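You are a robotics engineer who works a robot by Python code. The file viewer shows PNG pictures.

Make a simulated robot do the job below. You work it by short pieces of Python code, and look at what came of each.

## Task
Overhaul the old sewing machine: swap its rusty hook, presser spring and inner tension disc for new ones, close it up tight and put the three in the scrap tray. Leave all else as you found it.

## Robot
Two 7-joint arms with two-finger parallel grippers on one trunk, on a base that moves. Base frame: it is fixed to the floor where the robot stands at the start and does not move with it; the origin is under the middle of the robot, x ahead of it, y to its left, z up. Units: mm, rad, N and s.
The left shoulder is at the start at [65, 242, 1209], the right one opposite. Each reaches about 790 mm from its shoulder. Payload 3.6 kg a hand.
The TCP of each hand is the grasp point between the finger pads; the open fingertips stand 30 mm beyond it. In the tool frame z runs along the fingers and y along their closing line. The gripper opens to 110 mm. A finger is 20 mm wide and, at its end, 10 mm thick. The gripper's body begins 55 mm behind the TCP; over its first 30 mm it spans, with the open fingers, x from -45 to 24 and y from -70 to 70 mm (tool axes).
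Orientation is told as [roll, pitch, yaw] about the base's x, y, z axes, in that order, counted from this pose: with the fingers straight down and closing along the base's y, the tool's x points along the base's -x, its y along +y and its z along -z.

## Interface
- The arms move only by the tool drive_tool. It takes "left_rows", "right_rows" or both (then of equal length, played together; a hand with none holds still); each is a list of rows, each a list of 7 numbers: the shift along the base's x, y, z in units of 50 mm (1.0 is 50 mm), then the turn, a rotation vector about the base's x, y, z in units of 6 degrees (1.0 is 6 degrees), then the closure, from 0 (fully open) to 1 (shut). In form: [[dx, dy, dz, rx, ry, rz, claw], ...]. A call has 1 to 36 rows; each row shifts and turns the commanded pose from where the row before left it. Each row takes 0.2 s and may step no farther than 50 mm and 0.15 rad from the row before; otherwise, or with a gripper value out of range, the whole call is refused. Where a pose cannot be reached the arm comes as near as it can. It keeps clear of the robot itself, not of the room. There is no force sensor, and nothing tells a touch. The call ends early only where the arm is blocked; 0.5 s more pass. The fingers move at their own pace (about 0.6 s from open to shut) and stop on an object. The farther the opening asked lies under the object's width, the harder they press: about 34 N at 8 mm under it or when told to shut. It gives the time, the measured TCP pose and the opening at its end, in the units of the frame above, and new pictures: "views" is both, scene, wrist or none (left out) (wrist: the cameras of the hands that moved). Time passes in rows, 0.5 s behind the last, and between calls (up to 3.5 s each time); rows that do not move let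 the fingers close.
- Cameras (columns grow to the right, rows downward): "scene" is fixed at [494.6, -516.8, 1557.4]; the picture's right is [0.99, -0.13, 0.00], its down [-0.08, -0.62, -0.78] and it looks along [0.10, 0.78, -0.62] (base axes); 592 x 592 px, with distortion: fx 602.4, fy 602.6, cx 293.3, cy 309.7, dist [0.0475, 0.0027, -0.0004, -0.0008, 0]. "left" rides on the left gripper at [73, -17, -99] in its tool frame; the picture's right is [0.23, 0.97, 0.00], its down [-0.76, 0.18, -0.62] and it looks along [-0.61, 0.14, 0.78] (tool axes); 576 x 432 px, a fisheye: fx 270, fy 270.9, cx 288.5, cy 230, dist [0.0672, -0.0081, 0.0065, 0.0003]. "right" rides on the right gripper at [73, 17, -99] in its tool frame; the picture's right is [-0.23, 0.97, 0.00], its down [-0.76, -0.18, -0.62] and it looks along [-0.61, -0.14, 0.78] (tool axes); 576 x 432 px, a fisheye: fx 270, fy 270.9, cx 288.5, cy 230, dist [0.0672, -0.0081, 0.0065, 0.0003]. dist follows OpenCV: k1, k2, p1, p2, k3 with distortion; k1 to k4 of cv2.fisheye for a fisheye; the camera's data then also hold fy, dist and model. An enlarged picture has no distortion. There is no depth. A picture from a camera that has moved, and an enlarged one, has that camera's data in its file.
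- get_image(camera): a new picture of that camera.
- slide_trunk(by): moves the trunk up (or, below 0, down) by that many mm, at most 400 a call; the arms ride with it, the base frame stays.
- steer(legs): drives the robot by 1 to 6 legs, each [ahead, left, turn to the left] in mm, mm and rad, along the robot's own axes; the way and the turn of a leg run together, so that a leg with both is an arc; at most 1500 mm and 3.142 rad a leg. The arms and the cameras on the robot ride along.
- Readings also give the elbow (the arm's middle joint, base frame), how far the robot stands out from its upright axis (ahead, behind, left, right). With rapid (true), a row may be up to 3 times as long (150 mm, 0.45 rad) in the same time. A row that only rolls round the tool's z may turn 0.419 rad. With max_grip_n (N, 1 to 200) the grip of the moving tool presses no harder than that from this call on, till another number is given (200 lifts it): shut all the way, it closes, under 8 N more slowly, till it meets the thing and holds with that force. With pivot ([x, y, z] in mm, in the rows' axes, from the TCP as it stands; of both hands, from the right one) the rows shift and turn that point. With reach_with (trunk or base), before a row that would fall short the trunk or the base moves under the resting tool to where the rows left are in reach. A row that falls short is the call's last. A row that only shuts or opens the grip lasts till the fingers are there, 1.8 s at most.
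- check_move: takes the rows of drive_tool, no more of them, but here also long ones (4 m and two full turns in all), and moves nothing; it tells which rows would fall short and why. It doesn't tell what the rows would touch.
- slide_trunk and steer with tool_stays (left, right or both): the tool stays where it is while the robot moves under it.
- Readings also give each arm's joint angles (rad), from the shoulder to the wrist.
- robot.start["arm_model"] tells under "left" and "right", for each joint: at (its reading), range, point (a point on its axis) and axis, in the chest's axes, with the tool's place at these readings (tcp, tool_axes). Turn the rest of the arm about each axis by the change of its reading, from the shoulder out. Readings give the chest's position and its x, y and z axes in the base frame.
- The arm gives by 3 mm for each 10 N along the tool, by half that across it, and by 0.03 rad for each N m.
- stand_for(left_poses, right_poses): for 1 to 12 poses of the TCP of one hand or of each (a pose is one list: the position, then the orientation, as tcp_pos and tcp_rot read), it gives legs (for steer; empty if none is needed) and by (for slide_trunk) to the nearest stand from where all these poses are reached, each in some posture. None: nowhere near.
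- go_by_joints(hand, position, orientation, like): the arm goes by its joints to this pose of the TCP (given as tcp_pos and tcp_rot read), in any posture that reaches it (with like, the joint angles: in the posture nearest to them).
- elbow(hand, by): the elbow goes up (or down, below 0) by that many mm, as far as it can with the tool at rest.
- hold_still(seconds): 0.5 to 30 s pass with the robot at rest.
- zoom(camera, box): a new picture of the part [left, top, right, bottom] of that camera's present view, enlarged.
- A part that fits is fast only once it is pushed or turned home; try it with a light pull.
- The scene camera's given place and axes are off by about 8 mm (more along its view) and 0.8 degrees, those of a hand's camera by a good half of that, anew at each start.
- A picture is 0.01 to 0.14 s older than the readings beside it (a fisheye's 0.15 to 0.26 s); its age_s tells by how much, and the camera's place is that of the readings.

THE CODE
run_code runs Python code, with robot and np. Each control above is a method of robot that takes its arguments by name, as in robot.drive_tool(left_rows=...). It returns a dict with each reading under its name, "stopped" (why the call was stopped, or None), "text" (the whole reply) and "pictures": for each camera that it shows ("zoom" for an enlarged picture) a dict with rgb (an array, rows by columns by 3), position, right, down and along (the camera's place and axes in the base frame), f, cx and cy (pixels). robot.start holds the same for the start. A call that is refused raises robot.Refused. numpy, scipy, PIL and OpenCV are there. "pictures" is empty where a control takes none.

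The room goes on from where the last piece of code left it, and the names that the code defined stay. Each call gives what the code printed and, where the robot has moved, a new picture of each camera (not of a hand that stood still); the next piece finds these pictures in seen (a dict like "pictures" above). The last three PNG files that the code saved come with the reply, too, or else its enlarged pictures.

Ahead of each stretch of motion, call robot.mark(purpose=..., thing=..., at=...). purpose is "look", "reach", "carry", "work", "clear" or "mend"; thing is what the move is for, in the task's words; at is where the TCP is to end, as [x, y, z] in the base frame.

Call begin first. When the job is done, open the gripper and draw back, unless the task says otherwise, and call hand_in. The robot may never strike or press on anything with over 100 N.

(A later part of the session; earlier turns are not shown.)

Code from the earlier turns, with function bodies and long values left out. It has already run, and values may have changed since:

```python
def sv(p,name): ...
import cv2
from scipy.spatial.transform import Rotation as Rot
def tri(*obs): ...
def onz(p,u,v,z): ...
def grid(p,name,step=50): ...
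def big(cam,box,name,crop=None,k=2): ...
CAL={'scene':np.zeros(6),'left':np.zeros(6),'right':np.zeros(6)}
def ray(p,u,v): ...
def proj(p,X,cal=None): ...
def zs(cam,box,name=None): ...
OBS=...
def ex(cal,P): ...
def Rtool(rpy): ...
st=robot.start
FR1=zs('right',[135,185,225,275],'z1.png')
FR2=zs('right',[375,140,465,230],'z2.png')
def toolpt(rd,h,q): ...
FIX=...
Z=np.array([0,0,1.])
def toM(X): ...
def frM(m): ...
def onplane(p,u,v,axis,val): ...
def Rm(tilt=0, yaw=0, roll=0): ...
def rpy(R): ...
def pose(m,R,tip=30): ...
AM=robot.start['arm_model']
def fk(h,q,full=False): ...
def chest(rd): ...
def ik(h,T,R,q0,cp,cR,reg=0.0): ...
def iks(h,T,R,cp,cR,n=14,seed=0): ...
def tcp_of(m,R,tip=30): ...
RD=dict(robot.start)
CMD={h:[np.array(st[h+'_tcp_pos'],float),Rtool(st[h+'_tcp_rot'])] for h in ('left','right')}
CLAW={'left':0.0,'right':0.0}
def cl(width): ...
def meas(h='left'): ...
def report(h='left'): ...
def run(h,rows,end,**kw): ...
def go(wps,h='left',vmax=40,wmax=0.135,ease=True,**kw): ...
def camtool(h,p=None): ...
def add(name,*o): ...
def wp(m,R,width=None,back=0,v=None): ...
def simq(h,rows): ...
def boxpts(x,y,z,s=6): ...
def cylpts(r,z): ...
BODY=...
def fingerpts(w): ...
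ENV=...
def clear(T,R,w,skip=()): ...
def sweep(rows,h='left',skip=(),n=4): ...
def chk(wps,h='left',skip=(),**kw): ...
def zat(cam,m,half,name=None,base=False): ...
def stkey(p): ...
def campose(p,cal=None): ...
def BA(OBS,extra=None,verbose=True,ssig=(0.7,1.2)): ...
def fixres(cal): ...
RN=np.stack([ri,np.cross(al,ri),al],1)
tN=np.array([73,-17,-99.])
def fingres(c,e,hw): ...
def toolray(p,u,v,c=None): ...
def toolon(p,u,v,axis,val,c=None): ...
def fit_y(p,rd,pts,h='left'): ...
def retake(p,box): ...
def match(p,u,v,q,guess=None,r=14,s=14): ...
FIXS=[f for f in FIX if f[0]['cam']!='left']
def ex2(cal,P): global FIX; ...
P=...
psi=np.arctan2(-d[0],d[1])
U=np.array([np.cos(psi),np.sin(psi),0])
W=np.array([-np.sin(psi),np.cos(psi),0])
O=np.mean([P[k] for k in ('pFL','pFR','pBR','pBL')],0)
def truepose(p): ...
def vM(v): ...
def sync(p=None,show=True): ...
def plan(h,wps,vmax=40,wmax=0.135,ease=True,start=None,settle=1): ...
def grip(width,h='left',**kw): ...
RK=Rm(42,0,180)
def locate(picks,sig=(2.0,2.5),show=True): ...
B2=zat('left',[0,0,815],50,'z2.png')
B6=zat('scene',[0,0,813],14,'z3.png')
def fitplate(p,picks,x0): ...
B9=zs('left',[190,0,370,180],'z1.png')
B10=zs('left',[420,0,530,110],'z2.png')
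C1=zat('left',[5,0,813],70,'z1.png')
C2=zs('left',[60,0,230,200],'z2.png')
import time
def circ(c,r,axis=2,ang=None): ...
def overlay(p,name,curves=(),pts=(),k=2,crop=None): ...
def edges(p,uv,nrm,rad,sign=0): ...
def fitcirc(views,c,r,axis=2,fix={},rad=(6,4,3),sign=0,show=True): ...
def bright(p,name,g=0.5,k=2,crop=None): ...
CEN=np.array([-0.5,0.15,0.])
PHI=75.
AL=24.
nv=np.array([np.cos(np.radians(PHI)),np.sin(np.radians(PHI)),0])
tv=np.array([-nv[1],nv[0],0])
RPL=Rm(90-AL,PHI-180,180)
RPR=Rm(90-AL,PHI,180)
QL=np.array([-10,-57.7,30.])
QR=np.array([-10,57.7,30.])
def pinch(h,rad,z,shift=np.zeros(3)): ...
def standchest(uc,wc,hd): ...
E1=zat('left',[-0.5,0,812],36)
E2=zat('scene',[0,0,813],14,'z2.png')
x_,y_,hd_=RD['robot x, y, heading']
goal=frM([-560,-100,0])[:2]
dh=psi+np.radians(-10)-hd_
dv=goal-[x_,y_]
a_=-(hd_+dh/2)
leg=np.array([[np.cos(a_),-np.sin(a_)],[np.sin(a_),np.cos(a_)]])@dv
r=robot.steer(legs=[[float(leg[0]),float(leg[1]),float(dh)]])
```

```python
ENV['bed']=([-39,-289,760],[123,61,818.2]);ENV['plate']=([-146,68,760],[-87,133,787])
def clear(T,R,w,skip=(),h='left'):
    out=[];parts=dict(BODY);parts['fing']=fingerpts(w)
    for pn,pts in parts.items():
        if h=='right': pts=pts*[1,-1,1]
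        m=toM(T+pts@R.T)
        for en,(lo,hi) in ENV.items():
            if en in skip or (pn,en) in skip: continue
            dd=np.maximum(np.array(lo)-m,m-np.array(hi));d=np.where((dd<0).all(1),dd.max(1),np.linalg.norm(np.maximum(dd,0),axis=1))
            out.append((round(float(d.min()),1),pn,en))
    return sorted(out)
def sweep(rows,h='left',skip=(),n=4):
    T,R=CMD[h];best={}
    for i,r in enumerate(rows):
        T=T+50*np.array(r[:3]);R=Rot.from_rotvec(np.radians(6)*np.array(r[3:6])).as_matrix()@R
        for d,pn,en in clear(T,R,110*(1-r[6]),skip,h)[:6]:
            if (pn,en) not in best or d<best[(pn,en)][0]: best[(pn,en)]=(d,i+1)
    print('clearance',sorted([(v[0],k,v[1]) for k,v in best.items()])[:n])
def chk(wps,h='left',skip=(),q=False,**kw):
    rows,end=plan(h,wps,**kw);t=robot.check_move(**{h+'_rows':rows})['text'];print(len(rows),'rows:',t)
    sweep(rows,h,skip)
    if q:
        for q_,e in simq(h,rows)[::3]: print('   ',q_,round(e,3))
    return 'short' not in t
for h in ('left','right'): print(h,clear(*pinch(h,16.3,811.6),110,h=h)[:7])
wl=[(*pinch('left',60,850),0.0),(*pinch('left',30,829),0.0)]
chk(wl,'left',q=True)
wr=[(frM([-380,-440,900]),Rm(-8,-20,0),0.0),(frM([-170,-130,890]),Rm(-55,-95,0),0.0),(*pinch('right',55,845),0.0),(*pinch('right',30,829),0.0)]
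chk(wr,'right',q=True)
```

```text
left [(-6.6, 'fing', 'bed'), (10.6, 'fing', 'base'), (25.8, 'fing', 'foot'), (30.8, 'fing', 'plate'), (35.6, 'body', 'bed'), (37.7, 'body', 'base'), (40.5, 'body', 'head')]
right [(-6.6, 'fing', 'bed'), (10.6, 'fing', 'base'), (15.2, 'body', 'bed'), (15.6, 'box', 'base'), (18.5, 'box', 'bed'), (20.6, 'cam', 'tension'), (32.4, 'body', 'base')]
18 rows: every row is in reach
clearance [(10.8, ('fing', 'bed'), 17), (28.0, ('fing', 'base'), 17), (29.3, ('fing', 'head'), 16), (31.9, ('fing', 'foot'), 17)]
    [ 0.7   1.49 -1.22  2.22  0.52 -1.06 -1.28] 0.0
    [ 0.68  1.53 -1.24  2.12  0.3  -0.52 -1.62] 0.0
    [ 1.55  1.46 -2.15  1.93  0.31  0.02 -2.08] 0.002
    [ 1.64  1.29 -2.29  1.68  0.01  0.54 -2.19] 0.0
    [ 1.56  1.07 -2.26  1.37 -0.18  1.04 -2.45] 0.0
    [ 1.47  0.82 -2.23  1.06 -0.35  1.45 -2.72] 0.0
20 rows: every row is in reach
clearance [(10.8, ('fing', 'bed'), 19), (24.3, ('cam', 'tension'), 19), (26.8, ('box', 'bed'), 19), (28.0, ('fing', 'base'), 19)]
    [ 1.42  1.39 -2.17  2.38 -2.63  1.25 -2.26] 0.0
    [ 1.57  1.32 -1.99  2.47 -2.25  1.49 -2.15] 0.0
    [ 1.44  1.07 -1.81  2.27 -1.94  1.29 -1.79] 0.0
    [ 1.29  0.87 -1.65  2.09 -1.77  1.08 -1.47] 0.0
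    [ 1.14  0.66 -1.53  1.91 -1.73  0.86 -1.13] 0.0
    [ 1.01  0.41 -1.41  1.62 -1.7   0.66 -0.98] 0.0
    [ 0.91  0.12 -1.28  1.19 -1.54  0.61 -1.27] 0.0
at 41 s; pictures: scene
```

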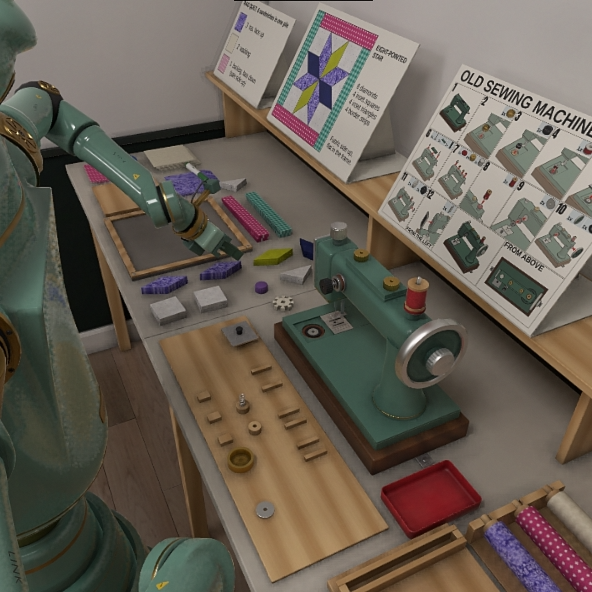

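```python
def go2(wl,wr,vmax=40,wmax=0.135,settle=1,**kw):
    rl,el=plan('left',wl,vmax,wmax,settle=settle);rr,er=plan('right',wr,vmax,wmax,settle=settle)
    n=max(len(rl),len(rr));rl+=[[0.]*6+[el[2]]]*(n-len(rl));rr+=[[0.]*6+[er[2]]]*(n-len(rr))
    r=robot.drive_tool(left_rows=rl,right_rows=rr,**kw);RD.update(r)
    for h,e in (('left',el),('right',er)): CMD[h]=[e[0],e[1]];CLAW[h]=e[2];report(h)
    if r['stopped']: print(r['text'])
    return r
wl[-1]=(*pinch('left',28,832),0.0);wr[-1]=(*pinch('right',28,832),0.0)
robot.mark(purpose='reach',thing='bobbin case in the hook',at=wl[-1][0].tolist())
r=go2(wl,wr)
HL=zat('left',[0,0,813],75,'z1.png');HR=zat('right',[0,0,813],75,'z2.png');HS=zat('scene',[0,0,820],35,'z3.png')
for p in (HL,HR): print([(k,proj(p,P[k]).round().tolist()) for k in ('nFL','nFR','rFL','nhole','nBR','bedFL')])
```

```text
left tipM [-50.11  37.91 841.46] err M [-0.07 -0.27  0.26] rot err mrad [-1.8  -4.59 -1.91] w 109.9 q [ 1.38  0.83 -2.06  1.09 -0.45  1.38 -2.63] stopped None
right tipM [-63.07  -8.65 838.79] err M [-0.6  -0.58 -2.24] rot err mrad [-3.79 -1.91  1.98] w 110.1 q [ 0.93  0.12 -1.32  1.2  -1.51  0.59 -1.25] stopped None
[('nFL', [151.0, 443.0]), ('nFR', [164.0, 182.0]), ('rFL', [489.0, 434.0]), ('nhole', [55.0, 302.0]), ('nBR', [-71.0, 175.0]), ('bedFL', [560.0, 566.0])]
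[('nFL', [302.0, 148.0]), ('nFR', [502.0, 357.0]), ('rFL', [41.0, 260.0]), ('nhole', [477.0, 205.0]), ('nBR', [726.0, 260.0]), ('bedFL', [-48.0, 196.0])]
at 47 s; pictures: scene, right, left, z1.png, z2.png, z3.png
```

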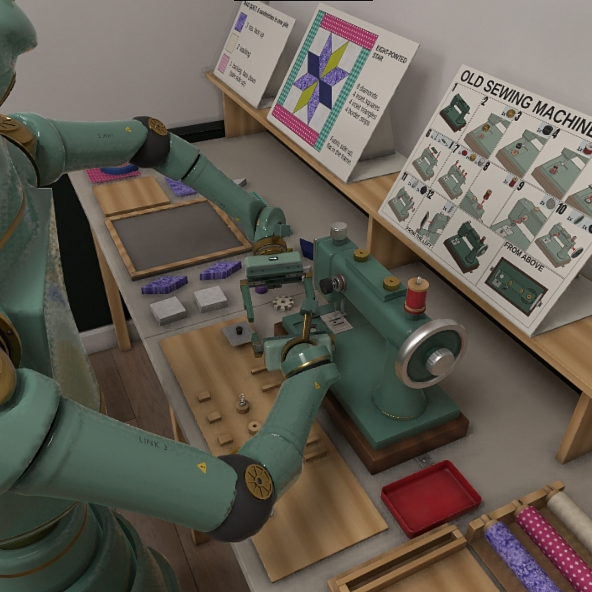

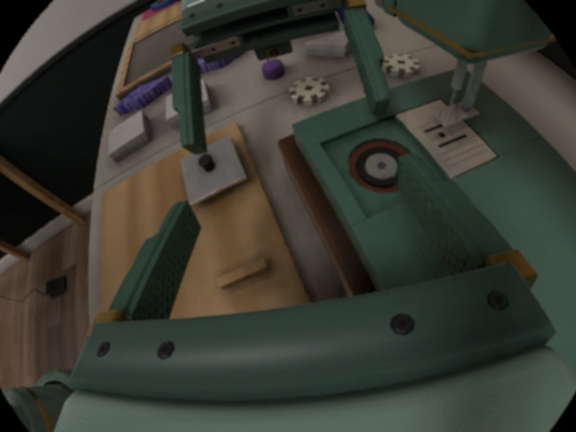

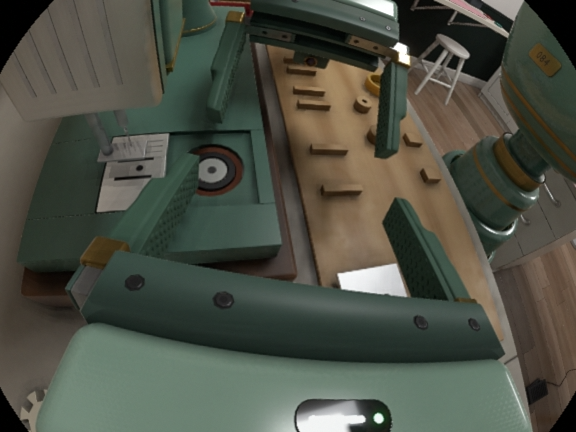

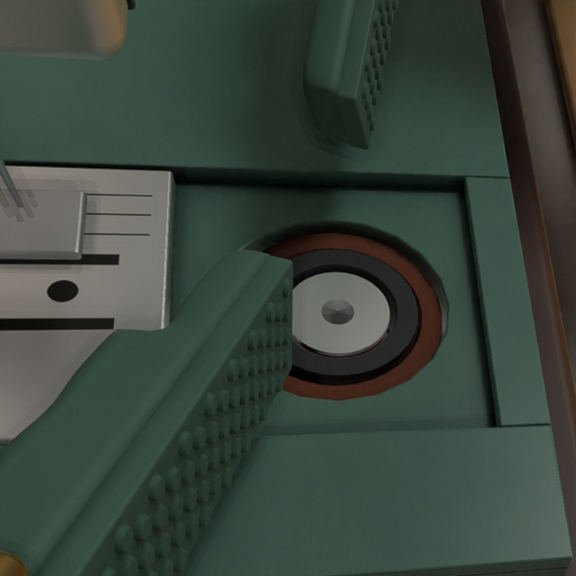

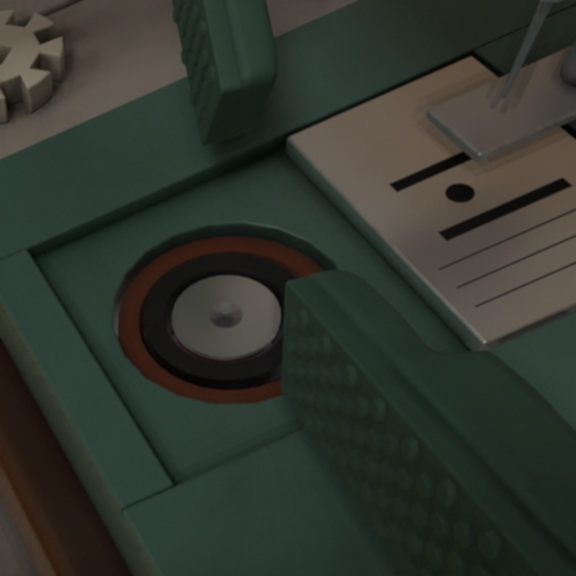

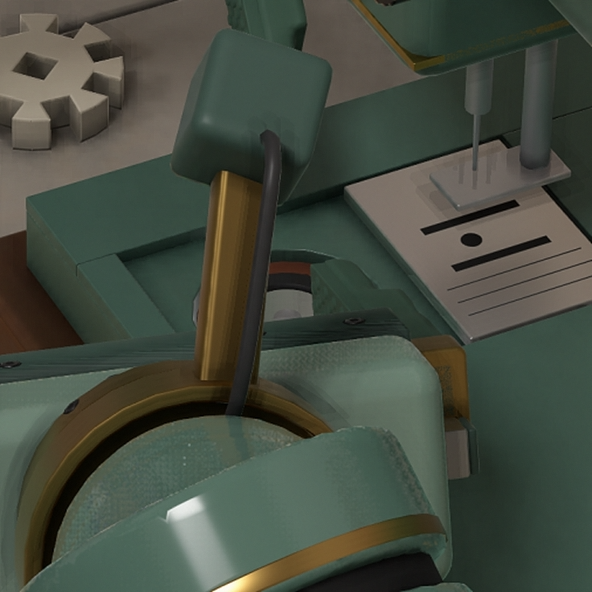

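```python
HR2=zs('right',[220,40,430,170],'z1.png');HL2=zs('left',[0,100,180,300],'z2.png');HL3=zs('left',[270,50,450,230],'z3.png')
print([(k,proj(HR2,P[k]).round().tolist()) for k in ('gear1','gear2','bedFL','boardBL','boltL')])
print([(k,proj(HL2,P[k]).round().tolist()) for k in ('nhole','nBR','nFR')])
print([(k,proj(HL3,P[k]).round().tolist()) for k in ('holder2','springtop','hooktop')])
```

```text
[('gear1', [235.0, 286.0]), ('gear2', [482.0, 189.0]), ('bedFL', [196.0, 385.0]), ('boardBL', [67.0, 377.0]), ('boltL', [377.0, 369.0])]
[('nhole', [489.0, 267.0]), ('nBR', [425.0, 203.0]), ('nFR', [544.0, 206.0])]
[('holder2', [258.0, 228.0]), ('springtop', [322.0, 275.0]), ('hooktop', [312.0, 163.0])]
at 47 s; pictures: z1.png, z2.png, z3.png
```

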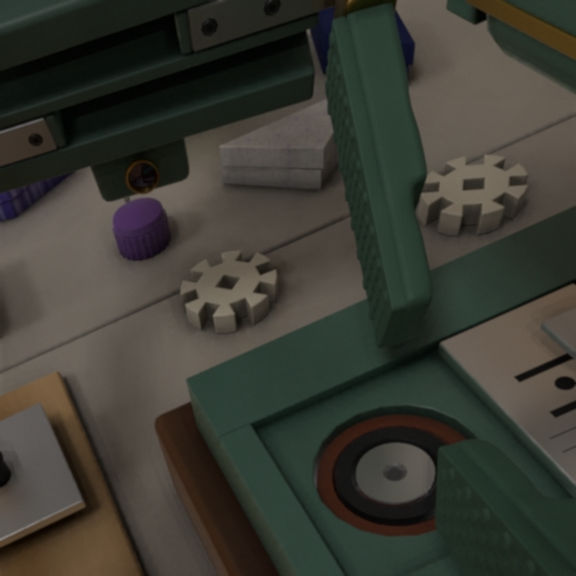

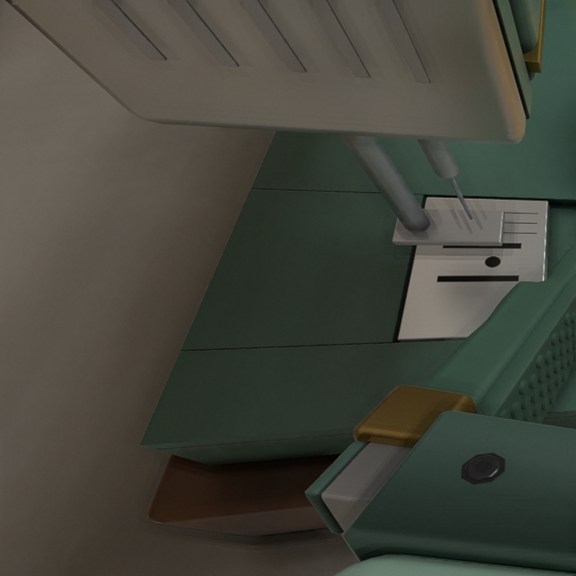

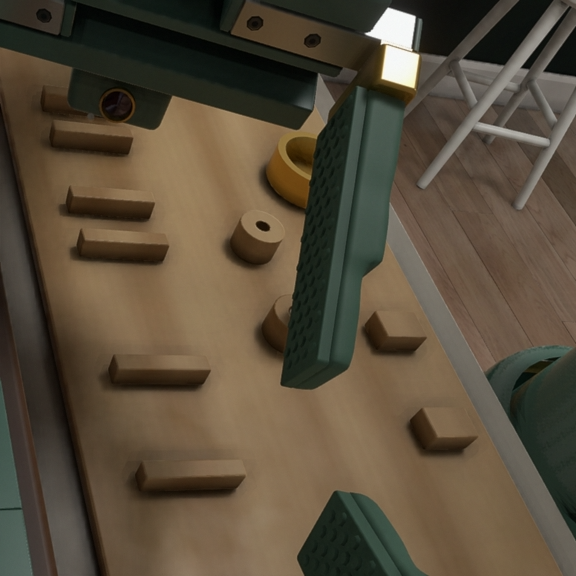

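```python
alR=np.array([-73,-17,94.]);alR/=np.linalg.norm(alR);riR=np.array([-17,73,0.]);riR/=np.linalg.norm(riR)
MNT={'left':(tN,RN),'right':(np.array([73,17,-99.]),np.stack([riR,np.cross(alR,riR),alR],1))}
FINGR=[(FR1,354,119,1,-1,110.1),(FR1,440,277,-1,-1,110.1),(FR2,139,160,1,1,110.1),(FR2,132,335,-1,1,110.1)]
def mount(h,c=None):
    c=CAL[h] if c is None else c;t,R=MNT[h];return t+R@c[:3],R@Rot.from_rotvec(c[3:]/1000).as_matrix()
def fingresR(c,e=0.7,hw=10):
    t,R=mount('right',c);r=[]
    for p,u,v,sx,sy,w in FINGR:
        Y=(np.array([sx*hw,sy*(w/2+e),30])-t)@R
        r+=[(p['cx']+p['f']*Y[0]/Y[2]-u)*Y[2]/p['f'],(p['cy']+p['f']*Y[1]/Y[2]-v)*Y[2]/p['f']]
    return np.array(r)
def truepose(p):
    o,Rc=campose(p);t,Rmn=mount(p['cam']);R=Rc@Rmn.T;return [o-R@t,R]
def sync(p=None,show=True,h='left'):
    if p is None: p=robot.get_image(camera=h)['pictures'][h];p['cam']=h
    T,R=truepose(p);Tc,Rc=CMD[p['cam']]
    if show: print(p['cam'],'cam-based tip',toM(T+30*R[:,2]),'minus cmd',vM(T-Tc),'rot',1000*vM(Rot.from_matrix(R@Rc.T).as_rotvec()))
    return T,R
add('nFR',(HL,171,171),(HR,484,343),(C1,477,179));add('nFL',(HR,287,139),(C1,118,102),(B2,107,165),(B6,385,66));add('nFR',(B2,359,252))
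add('nhole',(HL,62,291),(HR,459,193),(C1,318,41));add('rFL',(HL,497,426),(HR,29,250),(C1,49,458));add('bedFL',(HL,571,557),(HR2,188,378));add('rFR',(HL,465,177),(HR,174,485),(B6,191,486))
add('bob2',(HL,337,312),(HR,226,315),(E2,281,305));add('gear1',(HR2,228,283),(C2,280,487));add('gear2',(HR2,474,184),(C2,353,242));add('boardBL',(HR2,59,373));add('holder2',(HL3,263,226));add('nBR',(HL2,425,197))
add('bedBL',(HL2,140,445),(B10,55,118));add('boltL',(C2,474,464))
add('gear1',(B9,167,106));add('boltL',(B9,456,109));add('boardBL',(B9,114,441));add('nhole',(B10,159,350))
FIXS=[f for f in FIXS if f[0]['cam']=='scene']
def ex2(cal,P):
    global FIX
    FIX=FIXS
    zz=[P[k][2] for k in ('pFL','pFR','pBR','pBL','nBR','nhole','bedFL','bedFR','nFL','nFR','rFL','rFR','bedBL')]
    return list((np.array(zz)-np.mean(zz))/0.2)+[(P['boardBL'][2]-P['boardBR'][2])/0.7]+fixres(cal)+[P['floor1'][2]/1.0]+list(fingres(cal['left'],0.7,10)/0.2)+list(fingresR(cal['right'])/0.2)
Pold=dict(P);t0=time.time()
cal,Pn=BA(OBS,ex2,verbose=False,ssig=(1.0,1.5));print(time.time()-t0)
for k in Pn: print(k,toM(Pn[k]),toM(Pn[k])-toM(Pold[k]) if k in Pold else '',max(np.abs(proj(p,Pn[k],cal)-[u,v]).max() for p,u,v in OBS[k]).round(1))
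print(fingres(cal['left'],0.7,10),fingresR(cal['right']))
```

```text
cost 88.58530576452856
scene [ -3.24   2.5  -14.9    8.95  -3.85  -4.57]
left [-4.66 -1.69 -0.58 -7.35 -6.96  2.06]
right [-2.32 -3.26  9.5  -1.42  1.75  4.54]
('left', np.float64(265.6), np.float64(304.5), np.float64(1245.9)) [ 0.71  0.17  0.25 -0.14  1.08 -1.66]
('left', np.float64(427.1), np.float64(220.9), np.float64(1244.9)) [ 0.58 -0.21 -0.97 -0.79 -0.21  1.12]
('left', np.float64(461.2), np.float64(421.4), np.float64(929.0)) [-0.63  0.22 -0.04 -0.12 -0.17 -0.22]
('left', np.float64(462.3), np.float64(420.4), np.float64(936.4)) [-0.69  0.25  0.59 -0.22  0.43 -1.26]
('left', np.float64(464.5), np.float64(426.2), np.float64(943.4)) [ 2.38 -0.9  -1.5   0.5   0.23  0.55]
('left', np.float64(565.2), np.float64(348.8), np.float64(1013.7)) [-0.49  0.11  0.33  0.23 -0.19  0.64]
('left', np.float64(588.3), np.float64(464.7), np.float64(961.1)) [-1.43  1.57  0.7  -0.13 -0.1  -0.56]
('left', np.float64(598.9), np.float64(360.6), np.float64(988.0)) [ 1.16  0.76  0.38 -0.26  0.25  0.46]
('left', np.float64(607.8), np.float64(364.2), np.float64(971.8)) [ 0.09  2.6  -1.56 -0.66 -0.92 -0.76]
('right', np.float64(274.5), np.float64(16.3), np.float64(1268.0)) [ 0.7   0.61  0.1  -0.66 -0.5  -1.36]
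('right', np.float64(604.1), np.float64(242.8), np.float64(959.3)) [ 0.83  2.36  0.35 -0.17  1.26  1.2 ]
11.159308195114136
hooktop [-231.72 -191.13  777.5 ] [0.2  0.98 0.51] 1.6
springtop [-184.53  -84.18  798.33] [0.09 0.92 0.72] 0.8
holder2 [-184.55 -138.91  776.42] [0.22 1.26 0.13] 1.0
knob [ -0.39   1.06 830.28] [0.05 0.98 0.85] 2.5
pFL [-28.09  31.58 819.34] [-0.21  0.84  1.07] 1.7
pFR [-28.29 -29.93 819.23] [-0.19  0.94  1.11] 1.0
pBR [ 27.52 -29.66 819.31] [-0.35  0.91  1.12] 0.9
pBL [ 27.67  31.6  819.31] [-0.44  0.9   1.13] 2.1
nBR [ 71.4  -29.91 819.33] [-0.02  1.02  1.22] 1.3
nhole [ 46.8    0.99 819.44] [-0.44  0.94  1.13] 1.1
bedFL [-39.1   60.75 819.33] [-0.23  0.73  1.22] 1.2
bedFR [ -39.1  -288.5   819.17] [-0.22  0.82  1.27] 3.2
gear1 [ 12.51 167.17 768.64] [-0.33  0.58  1.22] 0.9
disc [-231.29 -289.69  768.5 ] [0.28 0.98 0.52] 0.9
boardBL [-77.75 165.62 762.4 ] [-0.54  0.5   1.62] 1.2
boltR [  41.21 -316.91  767.75] [-0.28  0.91  1.44] 0.5
boardBR [ -77.57 -393.66  762.2 ] [-0.13  0.88  1.41] 0.5
nutF [-22.37 -68.72 971.71] [-0.13  1.02  0.6 ] 1.2
goldR [ 12.18 -29.   901.72] [-0.23  0.98  0.84] 2.6
goldL [ 11.27  20.56 902.94] [-0.42  0.91  0.97] 2.1
floor1 [-434.2  -482.19    0.03] [1.13 0.63 0.01] 1.4
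gear2 [133.83 159.36 768.43] [-0.69  0.53  1.33] 0.6
boltL [ 42.73  88.25 763.94] [0.05 0.99 0.78] 1.5
bobbin [ -0.68   1.08 813.64] [-0.19  0.9   1.11] 0.8
nFR [ 29.53 -29.76 819.32] [-0.32  1.09  1.22] 0.4
nFL [ 29.46  31.71 819.18] [-0.39  0.91  1.08] 1.2
rFL [-29.35  32.67 819.23] [0.   0.87 1.13] 0.6
rFR [-29.82 -30.73 819.31]  1.1
bob2 [ -1.09   1.15 813.46]  0.1
bedBL [124.17  60.62 819.27]  0.7
[-0.02 -0.02  0.06 -0.37  0.01  0.06 -0.09  0.25  0.22  0.12 -0.04 -0.09 -0.18 -0.15] [-0.22 -0.28  0.26  0.06 -0.05 -0.25 -0.04  0.39]
at 47 s; pictures: none, as the robot has not moved
```

```python
CAL.update(cal);P=Pn
O=O+(-0.27*U+0.93*W+1.13*Z)
def corner(h,T,R): return toM(T+R@(QL if h=='left' else QR))
def polar(h,m):
    d=m-CEN;s=1 if h=='left' else -1;return np.array([s*d@nv,d@tv,m[2]])
TL,RL_=sync(HL);TR,RR_=sync(HR)
print('left rad,tan,z',polar('left',corner('left',TL,RL_)),'right',polar('right',corner('right',TR,RR_)))
# cross-check: pad's low and high inner corners in the other camera
for p,T_,R_,s in ((HR,TL,RL_,-1),(HL,TR,RR_,1)):
    print([proj(p,T_+R_@np.array([x,s*55.7,30])).round(1).tolist() for x in (-10,10)])
print('case now',fitcirc([(HL,(130,300)),(HR,(20,200)),(E2,(-20,130))],[-1,0.3,813],15.6))
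```

```text
left cam-based tip [-48.37  37.77 839.22] minus cmd [ 1.38  0.52 -0.81] rot [-2.15 -4.33 -1.32]
right cam-based tip [-61.86 -10.14 837.1 ] minus cmd [ 0.31 -1.12 -2.78] rot [-4.57  0.25  0.16]
left rad,tan,z [ 27.93  -1.77 830.35] right [ 29.91  -1.1  828.04]
[[198.8, 145.2], [218.8, 88.1]]
[[368.6, 147.6], [355.8, 97.3]]
centre [ -0.38   0.01 811.52] dia 34.6 rms 0.22
case now [ -0.38   0.01 811.52  17.3 ]
at 47 s; pictures: none, as the robot has not moved
```

```python
CMD['left']=[TL,RL_];CMD['right']=[TR,RR_]
r=go2([(*pinch('left',19.5,816),0.0)],[(*pinch('right',19.5,816),0.0)],vmax=6)
def auto(refs,cam,pics,show=True,r=16,s=22,sig=(2.0,2.5)):
    """carry landmark picks from earlier pictures into new ones (local plane warp), then fix the stop"""
    pk=[]
    for q in pics:
        H,Wd=q['rgb'].shape[:2];b=cv2.cvtColor(q['rgb'],cv2.COLOR_RGB2GRAY).astype(np.float32)
        for p,n,u,v in refs:
            if any(k[1]==n for k in pk): continue
            X=P[n];g=proj(q,X)
            if not(r<g[0]<Wd-r and r<g[1]<H-r): continue
            J=lambda pp:np.stack([proj(pp,X+U)-proj(pp,X),proj(pp,X+W)-proj(pp,X)],1)
            A=J(p)@np.linalg.inv(J(q))
            a=cv2.cvtColor(p['rgb'],cv2.COLOR_RGB2GRAY).astype(np.float32)
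            yy,xx=np.mgrid[-r:r+1,-r:r+1];mp=np.stack([xx,yy],-1)@A.T+[u,v]
            t=cv2.remap(a,mp[...,0].astype(np.float32),mp[...,1].astype(np.float32),cv2.INTER_LINEAR,borderMode=cv2.BORDER_REPLICATE)
            w=cv2.getRectSubPix(b,(2*(r+s)+1,)*2,(float(g[0]),float(g[1])))
            c=cv2.matchTemplate(w,t,cv2.TM_CCOEFF_NORMED);c=cv2.resize(c,None,fx=5,fy=5,interpolation=cv2.INTER_CUBIC);_,mx,_,loc=cv2.minMaxLoc(c)
            if mx>0.8: pk.append((q,n,g[0]+(loc[0]-2)/5-s,g[1]+(loc[1]-2)/5-s))
    if show: print([(n,round(u,1),round(v,1)) for q,n,u,v in pk])
    return locate(pk,sig,show)
REFL=[(HL,'nFR',171,171),(HL,'nhole',62,291),(HL,'rFL',497,426),(HL,'rFR',465,177),(HL,'bob2',337,312),(HL3,'holder2',263,226),(HL2,'bedBL',140,445),(HL2,'nhole',492,262)]
REFR=[(HR,'nFL',287,139),(HR,'nFR',484,343),(HR,'nhole',459,193),(HR,'rFL',29,250),(HR,'rFR',174,485),(HR,'bob2',226,315),(HR2,'gear1',228,283),(HR2,'gear2',474,184),(HR2,'bedFL',188,378),(HR2,'boardBL',59,373)]
def both():
    global JL,JR
    JL=zat('left',[0,0,813],85,'z1.png');JR=zat('right',[0,0,813],85,'z2.png')
    a=auto(REFL,'left',[JL,zs('left',[0,100,180,300]),zs('left',[270,30,450,210])]);b=auto(REFR,'right',[JR,zs('right',[220,20,450,170])])
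    print('left rad,tan,z',polar('left',corner('left',*a)),'right',polar('right',corner('right',*b)))
    return a,b
a_,b_=both()
```

```text
left tipM [-53.68  30.49 826.97] err M [-1.33  0.47  1.83] rot err mrad [-0.44  4.86 -1.93] w 109.9 q [ 1.35  0.81 -2.05  1.07 -0.44  1.37 -2.63] stopped None
right tipM [-61.6   -0.29 826.65] err M [-1.27 -0.53  1.43] rot err mrad [ 3.26 -2.2   5.14] w 110.1 q [ 0.91  0.07 -1.29  1.12 -1.48  0.59 -1.33] stopped None
[('nFR', np.float64(176.9), np.float64(186.2)), ('nhole', np.float64(67.9), np.float64(297.0)), ('rFL', np.float64(482.8), np.float64(428.1)), ('rFR', np.float64(454.7), np.float64(196.2)), ('bedBL', np.float64(26.0), np.float64(459.7)), ('holder2', np.float64(263.7), np.float64(279.6))]
station [ 0.95  1.72 -0.62  0.23  1.48 -0.27] res [-0.3  0.3 -0.7  0.8  0.4 -0.3  0.6  0.   0.1 -0.6  0.2 -0.4]
left cam-based tip [-53.05  30.15 825.45] minus cmd [-0.74  0.13  0.32] rot [ 1.48  4.14 -0.79]
[('nFL', np.float64(285.4), np.float64(144.3)), ('nFR', np.float64(479.9), np.float64(334.5)), ('nhole', np.float64(450.5), np.float64(193.6)), ('rFL', np.float64(43.2), np.float64(247.7)), ('rFR', np.float64(183.0), np.float64(470.5)), ('bob2', np.float64(229.2), np.float64(308.5)), ('gear1', np.float64(202.5), np.float64(320.7)), ('gear2', np.float64(424.2), np.float64(232.1)), ('bedFL', np.float64(165.8), np.float64(402.4)), ('boardBL', np.float64(49.8), np.float64(401.3))]
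station [ 0.9   3.14  1.17 -0.27  0.91  2.45] res [-0.4 -0.   0.1  0.3  0.5  0.5 -0.1 -0.4 -0.1 -0.4  0.1 -0.1  0.1 -0.7 -0.   0.3 -0.7  0.7  1.  -0.3]
right cam-based tip [-59.93  -0.02 825.37] minus cmd [ 0.24 -0.23  0.14] rot [ 2.55 -4.66  0.01]
left rad,tan,z [ 19.4    0.86 816.06] right [ 19.58  -0.37 816.45]
at 49 s; pictures: scene, right, left, z1.png, z2.png
```

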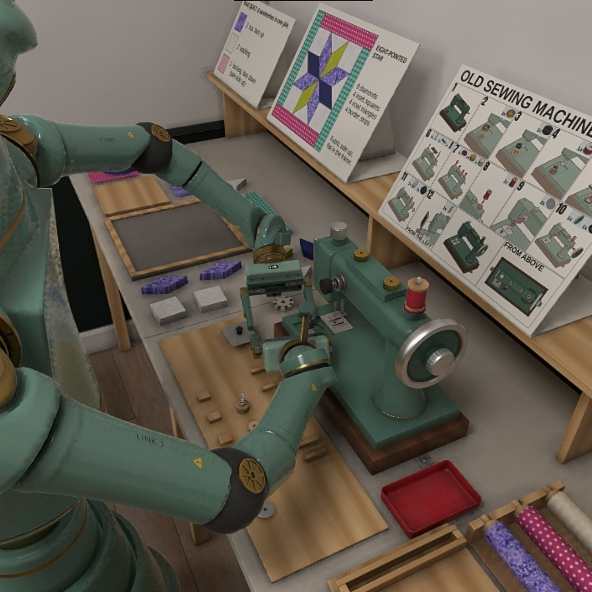

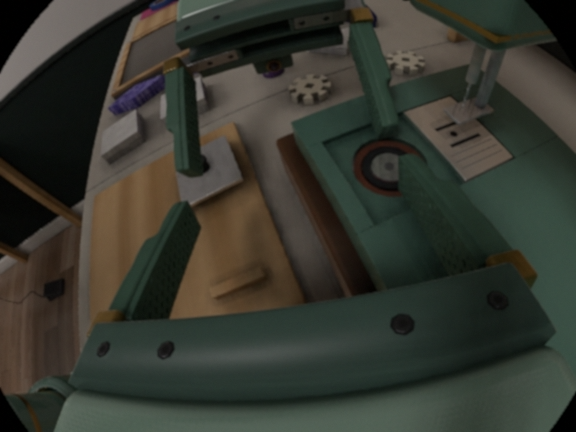

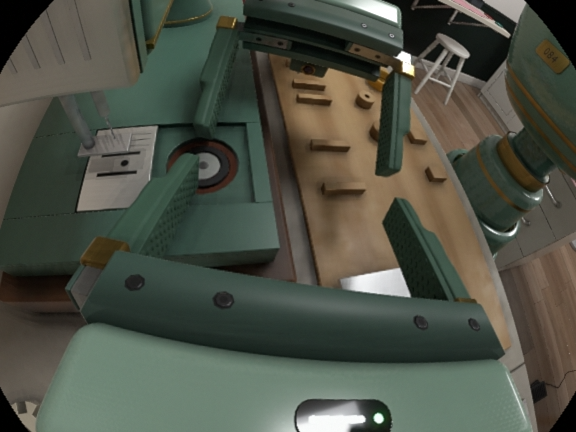

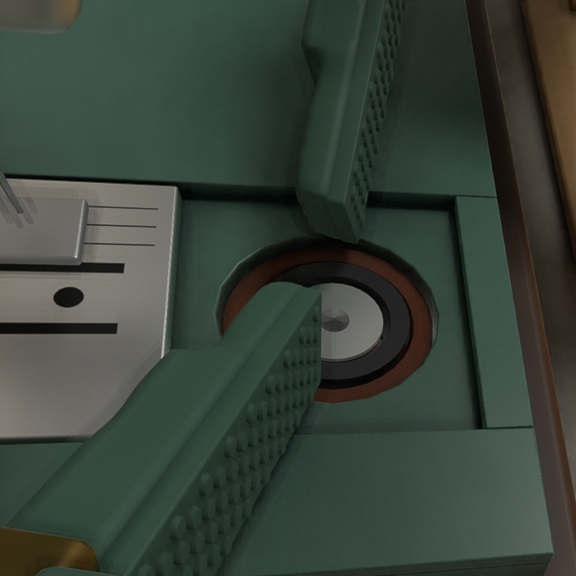

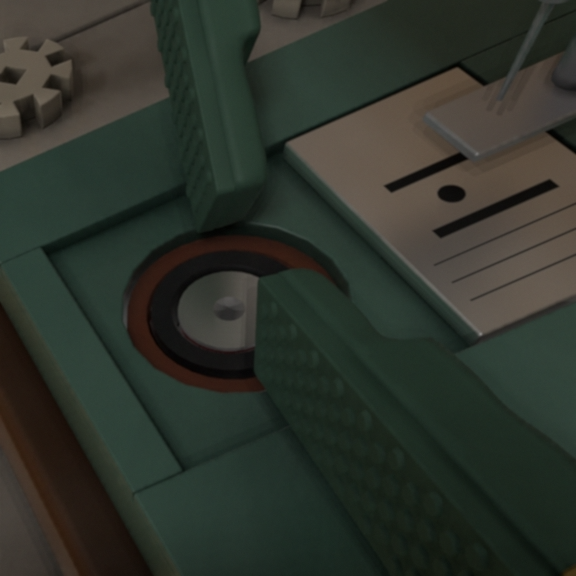

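```python
QL=np.array([-10,-56.8,30.]);QR=np.array([-10,56.8,30.])
CMD['left'][0]=a_[0];CMD['right'][0]=b_[0]
RPL=CMD['left'][1];RPR=CMD['right'][1]
# keep the commanded turn, but refer the corner to the true pose
def pinch(h,rad,z,shift=np.zeros(3)):
    s,R,Q,Rt=(1,RPL,QL,a_[1]) if h=='left' else (-1,RPR,QR,b_[1])
    return frM(CEN+s*nv*rad+[0,0,z]+shift)-Rt@Q,R
robot.mark(purpose='reach',thing='bobbin case in the hook',at=pinch('left',14.2,810.5)[0].tolist())
r=go2([(*pinch('left',19,812.6),0.0),(*pinch('left',16.3,811.2),0.0),(*pinch('left',14.0,810.4),0.0)],[(*pinch('right',19,812.6),0.0),(*pinch('right',16.3,811.2),0.0),(*pinch('right',14.0,810.4),0.0)],vmax=1.6)
c_,d_=both()
```

```text
left tipM [-53.04  25.39 822.73] err M [-0.53  0.91  3.08] rot err mrad [4.72 2.82 6.56] w 109.9 q [ 1.33  0.8  -2.04  1.06 -0.43  1.35 -2.63] stopped None
right tipM [-59.06   4.94 820.94] err M [-1.2  -0.2   1.74] rot err mrad [-0.46 -6.16 -4.07] w 110.0 q [ 0.9   0.05 -1.29  1.09 -1.48  0.59 -1.36] stopped None
[('nFR', np.float64(183.9), np.float64(177.7)), ('nhole', np.float64(70.4), np.float64(291.3)), ('rFL', np.float64(497.4), np.float64(428.0)), ('rFR', np.float64(469.3), np.float64(189.1)), ('holder2', np.float64(276.2), np.float64(275.8))]
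station [-0.99  2.33 -0.98 -0.58  1.01  0.84] res [ 0.1 -0.  -0.2  0.2 -0.5 -0.3  0.3  0.2  0.5  0.1]
left cam-based tip [-52.35  26.66 821.19] minus cmd [0.13 2.2  1.52] rot [5.01 1.38 8.05]
[('nFL', np.float64(290.6), np.float64(153.1)), ('nFR', np.float64(496.4), np.float64(348.3)), ('nhole', np.float64(463.2), np.float64(202.6)), ('rFL', np.float64(42.4), np.float64(259.6)), ('rFR', np.float64(189.7), np.float64(490.4)), ('gear1', np.float64(200.1), np.float64(317.1)), ('gear2', np.float64(425.7), np.float64(226.7)), ('bedFL', np.float64(162.8), np.float64(399.6)), ('boardBL', np.float64(44.3), np.float64(399.9))]
station [-0.75  1.46  0.23 -1.    0.73  0.19] res [-0.  -0.4  0.2  0.   0.3  0.4 -0.2 -0.2 -0.2 -0.4 -0.1 -0.4 -0.2  0.2 -0.7  0.9  1.   0. ]
right cam-based tip [-58.77   3.82 820.82] minus cmd [-0.96 -1.36  1.5 ] rot [ 1.77 -6.05 -6.  ]
left rad,tan,z [ 16.75   0.2  811.93] right [ 15.91   0.41 811.97]
at 50 s; pictures: scene, right, left, z1.png, z2.png
```

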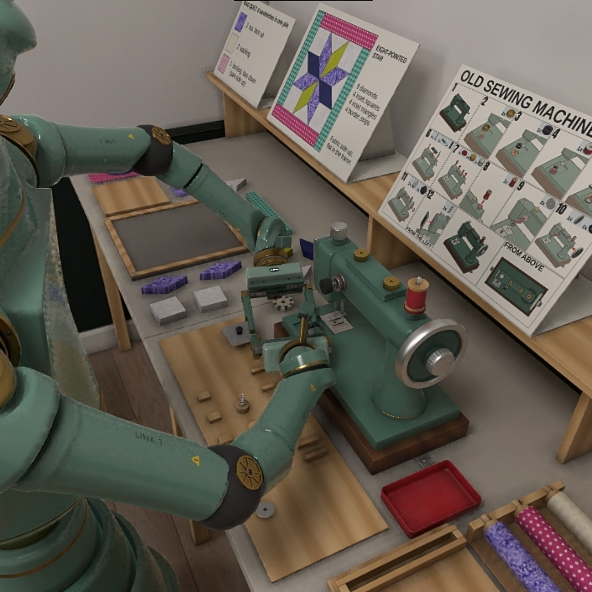

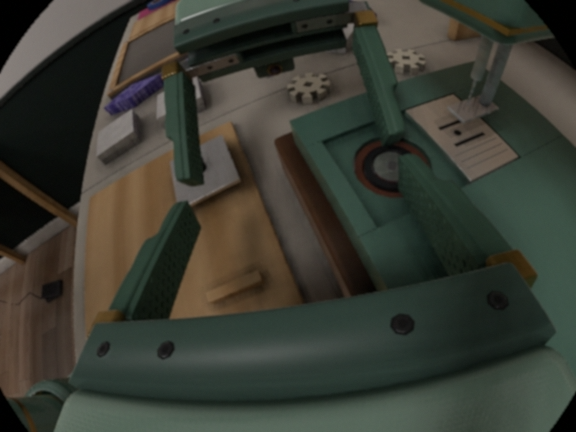

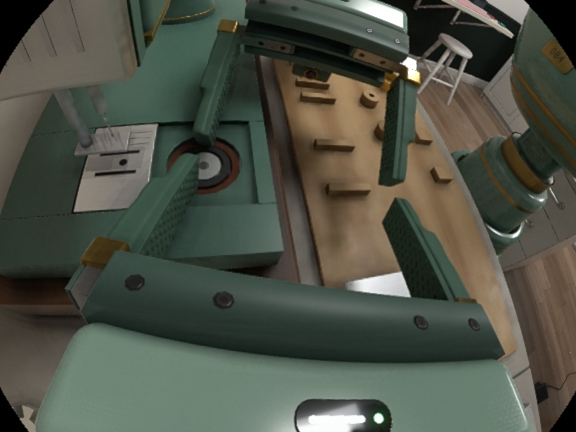

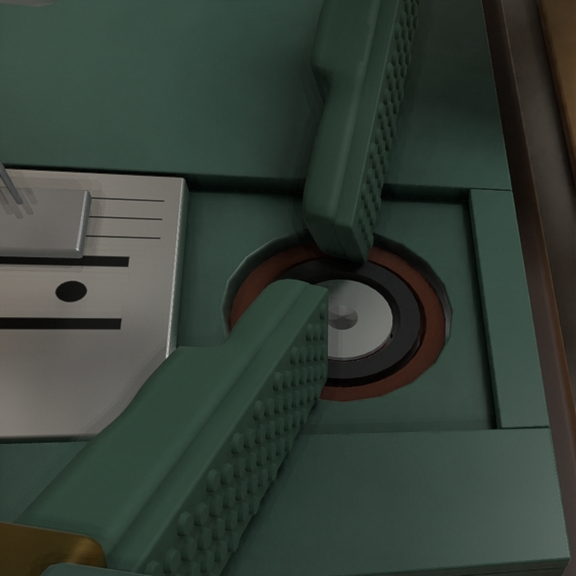

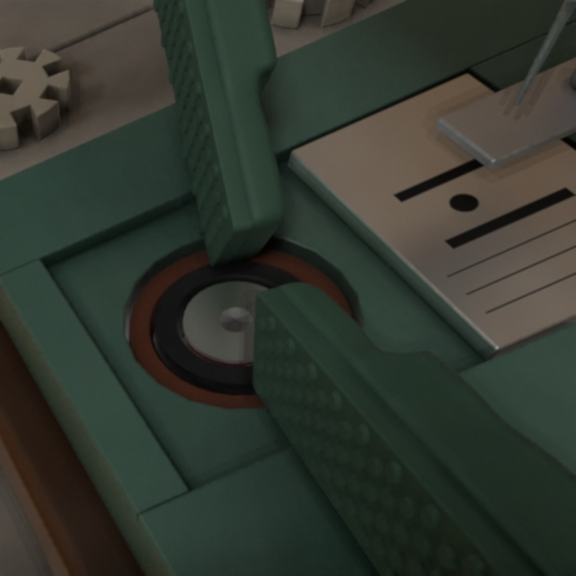

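```python
robot.mark(purpose='carry',thing='bobbin case with its bobbin',at=pinch('left',14,836)[0].tolist())
r=go2([(*pinch('left',14.0,817.5),0.0)],[(*pinch('right',14.0,817.5),0.0)],vmax=2.5)
c_,d_=both()
```

```text
left tipM [-53.02  25.09 828.68] err M [-0.53  0.6   1.98] rot err mrad [6.61 4.21 7.83] w 109.9 q [ 1.35  0.81 -2.04  1.1  -0.44  1.34 -2.61] stopped None
right tipM [-57.87   4.01 825.74] err M [-0.04 -1.13 -0.56] rot err mrad [-1.07  2.38 -8.89] w 110.1 q [ 0.91  0.06 -1.3   1.11 -1.49  0.58 -1.31] stopped None
[('nFR', np.float64(177.7), np.float64(178.7)), ('nhole', np.float64(65.9), np.float64(293.1)), ('rFL', np.float64(486.5), np.float64(428.6)), ('rFR', np.float64(459.9), np.float64(189.0)), ('bedBL', np.float64(26.6), np.float64(471.3)), ('holder2', np.float64(273.0), np.float64(285.9))]
station [-0.36  1.27  0.99 -1.23 -0.16  0.21] res [-0.3  0.4 -0.3  0.5  0.5 -0.4  0.4  0.3 -0.1 -0.7 -0.1 -0.1]
left cam-based tip [-51.99  25.97 825.43] minus cmd [ 0.5   1.51 -1.35] rot [4.93 3.06 8.07]
[('nFL', np.float64(281.7), np.float64(149.5)), ('nFR', np.float64(482.3), np.float64(343.7)), ('nhole', np.float64(450.7), np.float64(198.6)), ('rFL', np.float64(37.6), np.float64(256.8)), ('rFR', np.float64(182.4), np.float64(485.5)), ('gear1', np.float64(197.7), np.float64(324.4)), ('gear2', np.float64(420.1), np.float64(232.7)), ('bedFL', np.float64(160.7), np.float64(410.9)), ('boardBL', np.float64(45.1), np.float64(408.1))]
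station [0.85 1.47 1.19 0.8  1.92 2.7 ] res [ 0.  -0.3  0.   0.1  0.3  0.5  0.  -0.1 -0.5 -0.4  0.1 -0.4  0.1  0.1 -0.6  1.   0.9 -0.5]
right cam-based tip [-57.45   3.52 825.24] minus cmd [ 0.35 -1.62 -1.11] rot [  1.18   2.95 -10.3 ]
left rad,tan,z [ 16.17  -0.3  816.07] right [ 16.13  -0.85 815.92]
at 51 s; pictures: scene, right, left, z1.png, z2.png
```

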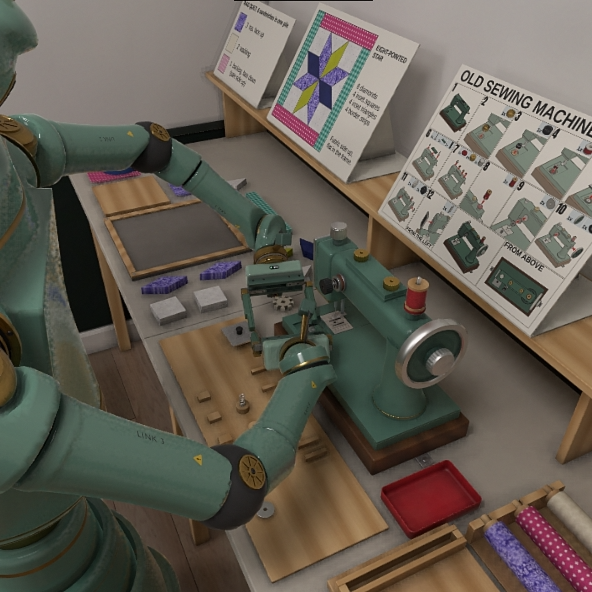

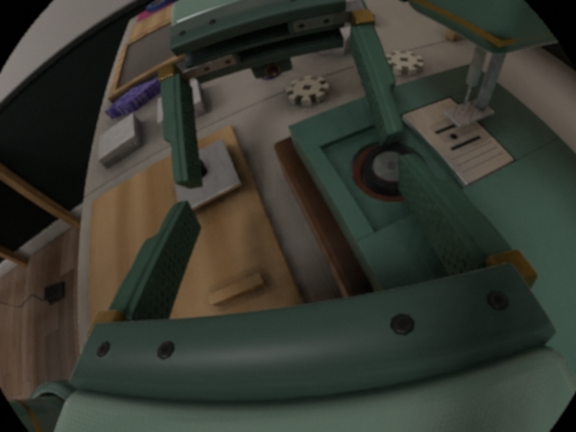

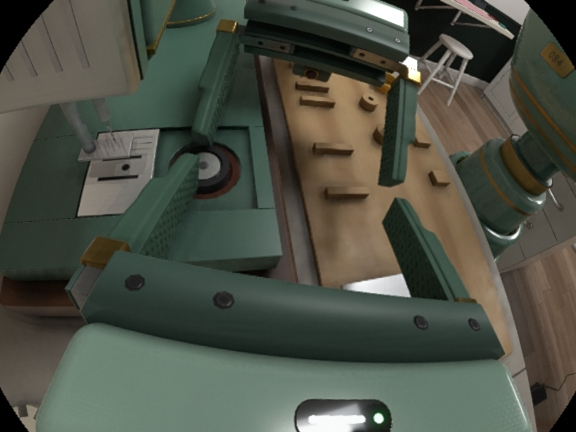

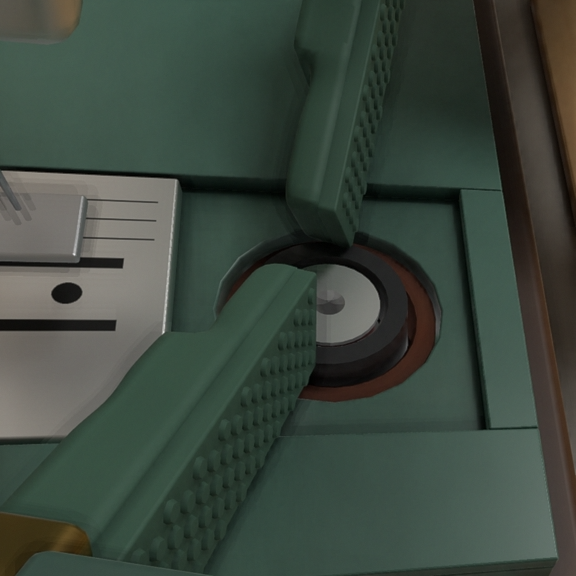

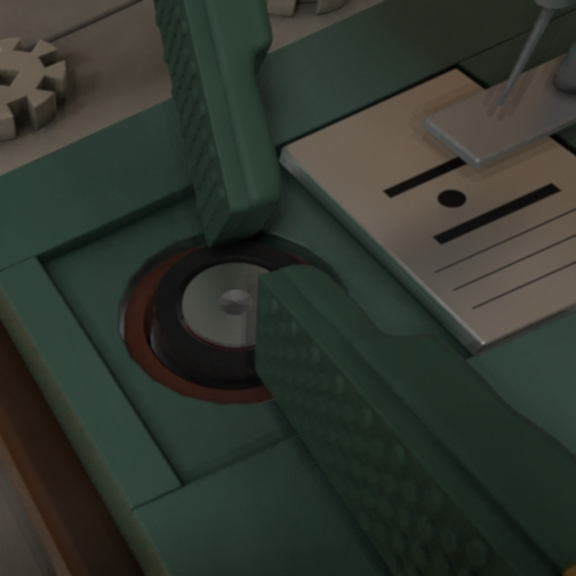

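```python
r=go2([(*pinch('left',14.0,836),0.0)],[(*pinch('right',14.0,836),0.0)],vmax=5)
c_,d_=both()
KL=zat('left',[0,0,828],45,'z1.png');KR=zat('right',[0,0,828],45,'z2.png')
```

```text
left tipM [-54.09  23.98 847.28] err M [-1.65 -0.5   2.08] rot err mrad [6.61 4.22 9.83] w 109.9 q [ 1.4   0.85 -2.04  1.16 -0.46  1.31 -2.56] stopped None
right tipM [-58.21   3.18 846.77] err M [-0.33 -1.98  1.94] rot err mrad [-0.05  2.03 -6.8 ] w 110.1 q [ 0.95  0.09 -1.33  1.18 -1.53  0.56 -1.2 ] stopped None
[('nFR', np.float64(191.2), np.float64(185.1)), ('nhole', np.float64(92.1), np.float64(296.4)), ('rFL', np.float64(475.2), np.float64(417.9)), ('rFR', np.float64(451.2), np.float64(189.4)), ('bedBL', np.float64(121.1), np.float64(487.6)), ('holder2', np.float64(252.9), np.float64(321.1))]
station [-0.84  0.69  0.51  0.04  0.16 -0.58] res [-0.2  0.3 -0.4  0.4  0.2 -0.4  0.5  0.2  0.  -0.4 -0.1 -0.3]
left cam-based tip [-52.13  26.24 844.84] minus cmd [ 0.37  1.77 -0.42] rot [5.99 3.38 8.18]
[('nFL', np.float64(287.7), np.float64(143.4)), ('nhole', np.float64(442.8), np.float64(196.3)), ('rFL', np.float64(58.2), np.float64(244.0)), ('rFR', np.float64(193.7), np.float64(465.7)), ('gear1', np.float64(21.9), np.float64(48.3)), ('gear2', np.float64(413.2), np.float64(271.0)), ('bedFL', np.float64(173.6), np.float64(450.8)), ('boardBL', np.float64(59.0), np.float64(433.8))]
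station [0.4  2.18 1.57 0.79 2.53 2.01] res [-0.3  0.1  0.4  0.3  0.1 -0.3 -0.4 -0.2  0.3 -1.1  0.1  0.2 -0.9  1.2  1.4  0.1]
right cam-based tip [-58.1    3.84 843.94] minus cmd [-0.32 -1.31 -0.93] rot [  1.69   1.11 -10.14]
left rad,tan,z [ 16.42  -0.1  835.45] right [ 15.98  -0.15 834.71]
at 53 s; pictures: scene, right, left, z1.png, z2.png
```

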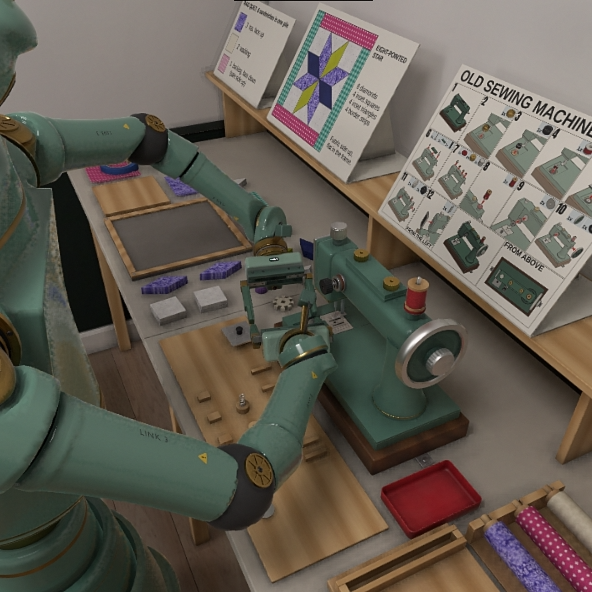

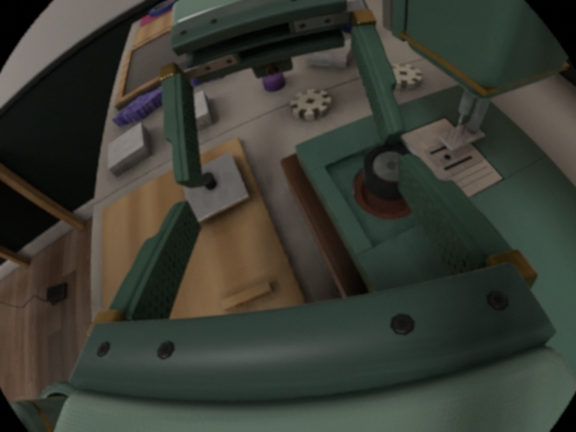

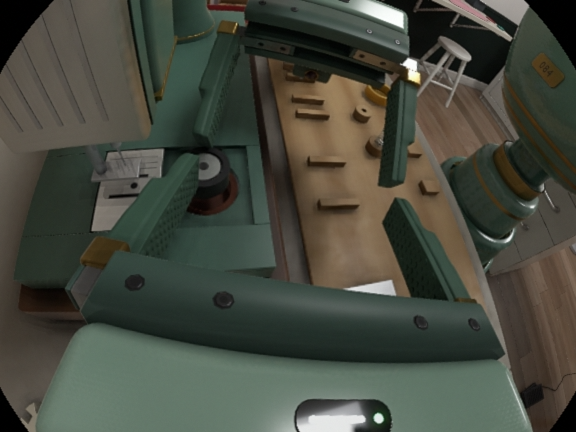

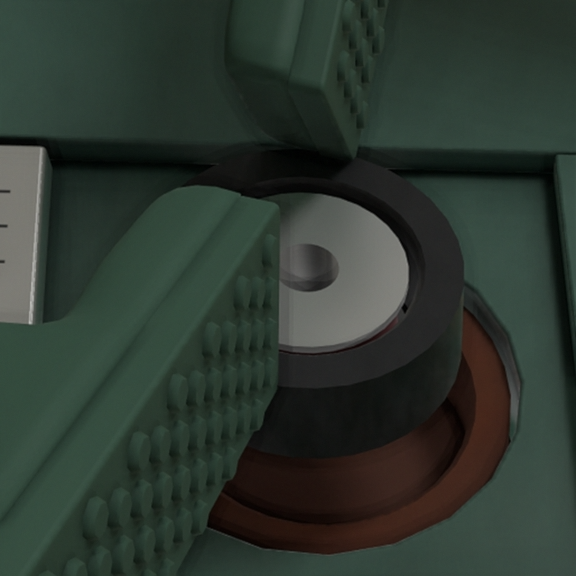

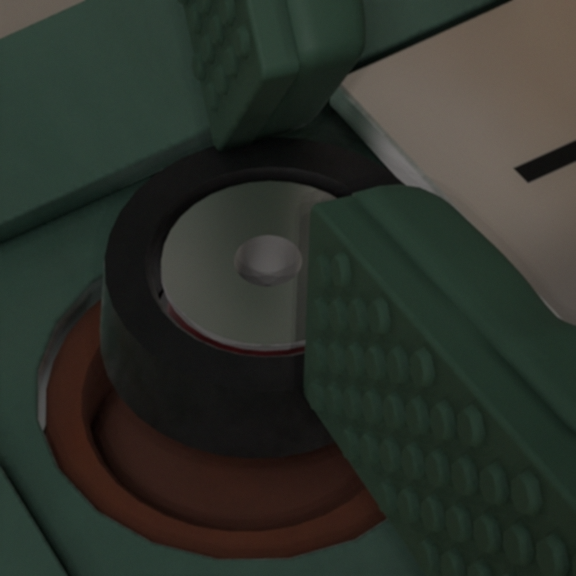

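```python
X,e=tri((KL,305,267),(KR,268,260));m=toM(X);print(m,e)
for hgt in (12,13,14,15,16):
    c=circ([m[0],m[1],m[2]+0.7-hgt],15.65)
    print(hgt,proj(KL,frM(c))[:,1].max(),proj(KR,frM(c))[:,1].max())
c=circ([m[0],m[1],m[2]+0.7],15.65);print(proj(KL,frM(c))[:,1].max(),proj(KR,frM(c))[:,1].max())
```

```text
[ -0.08   0.35 835.34] [0.01 0.01]
12 455.14894250220425 452.7799018371704
13 460.20089181501066 458.01664862064445
14 465.1970454202137 463.191765024549
15 470.1383225859187 468.30633266036915
16 475.0256224965291 473.3614079771208
389.8088325702043 384.700193386602
at 53 s; pictures: none, as the robot has not moved
```

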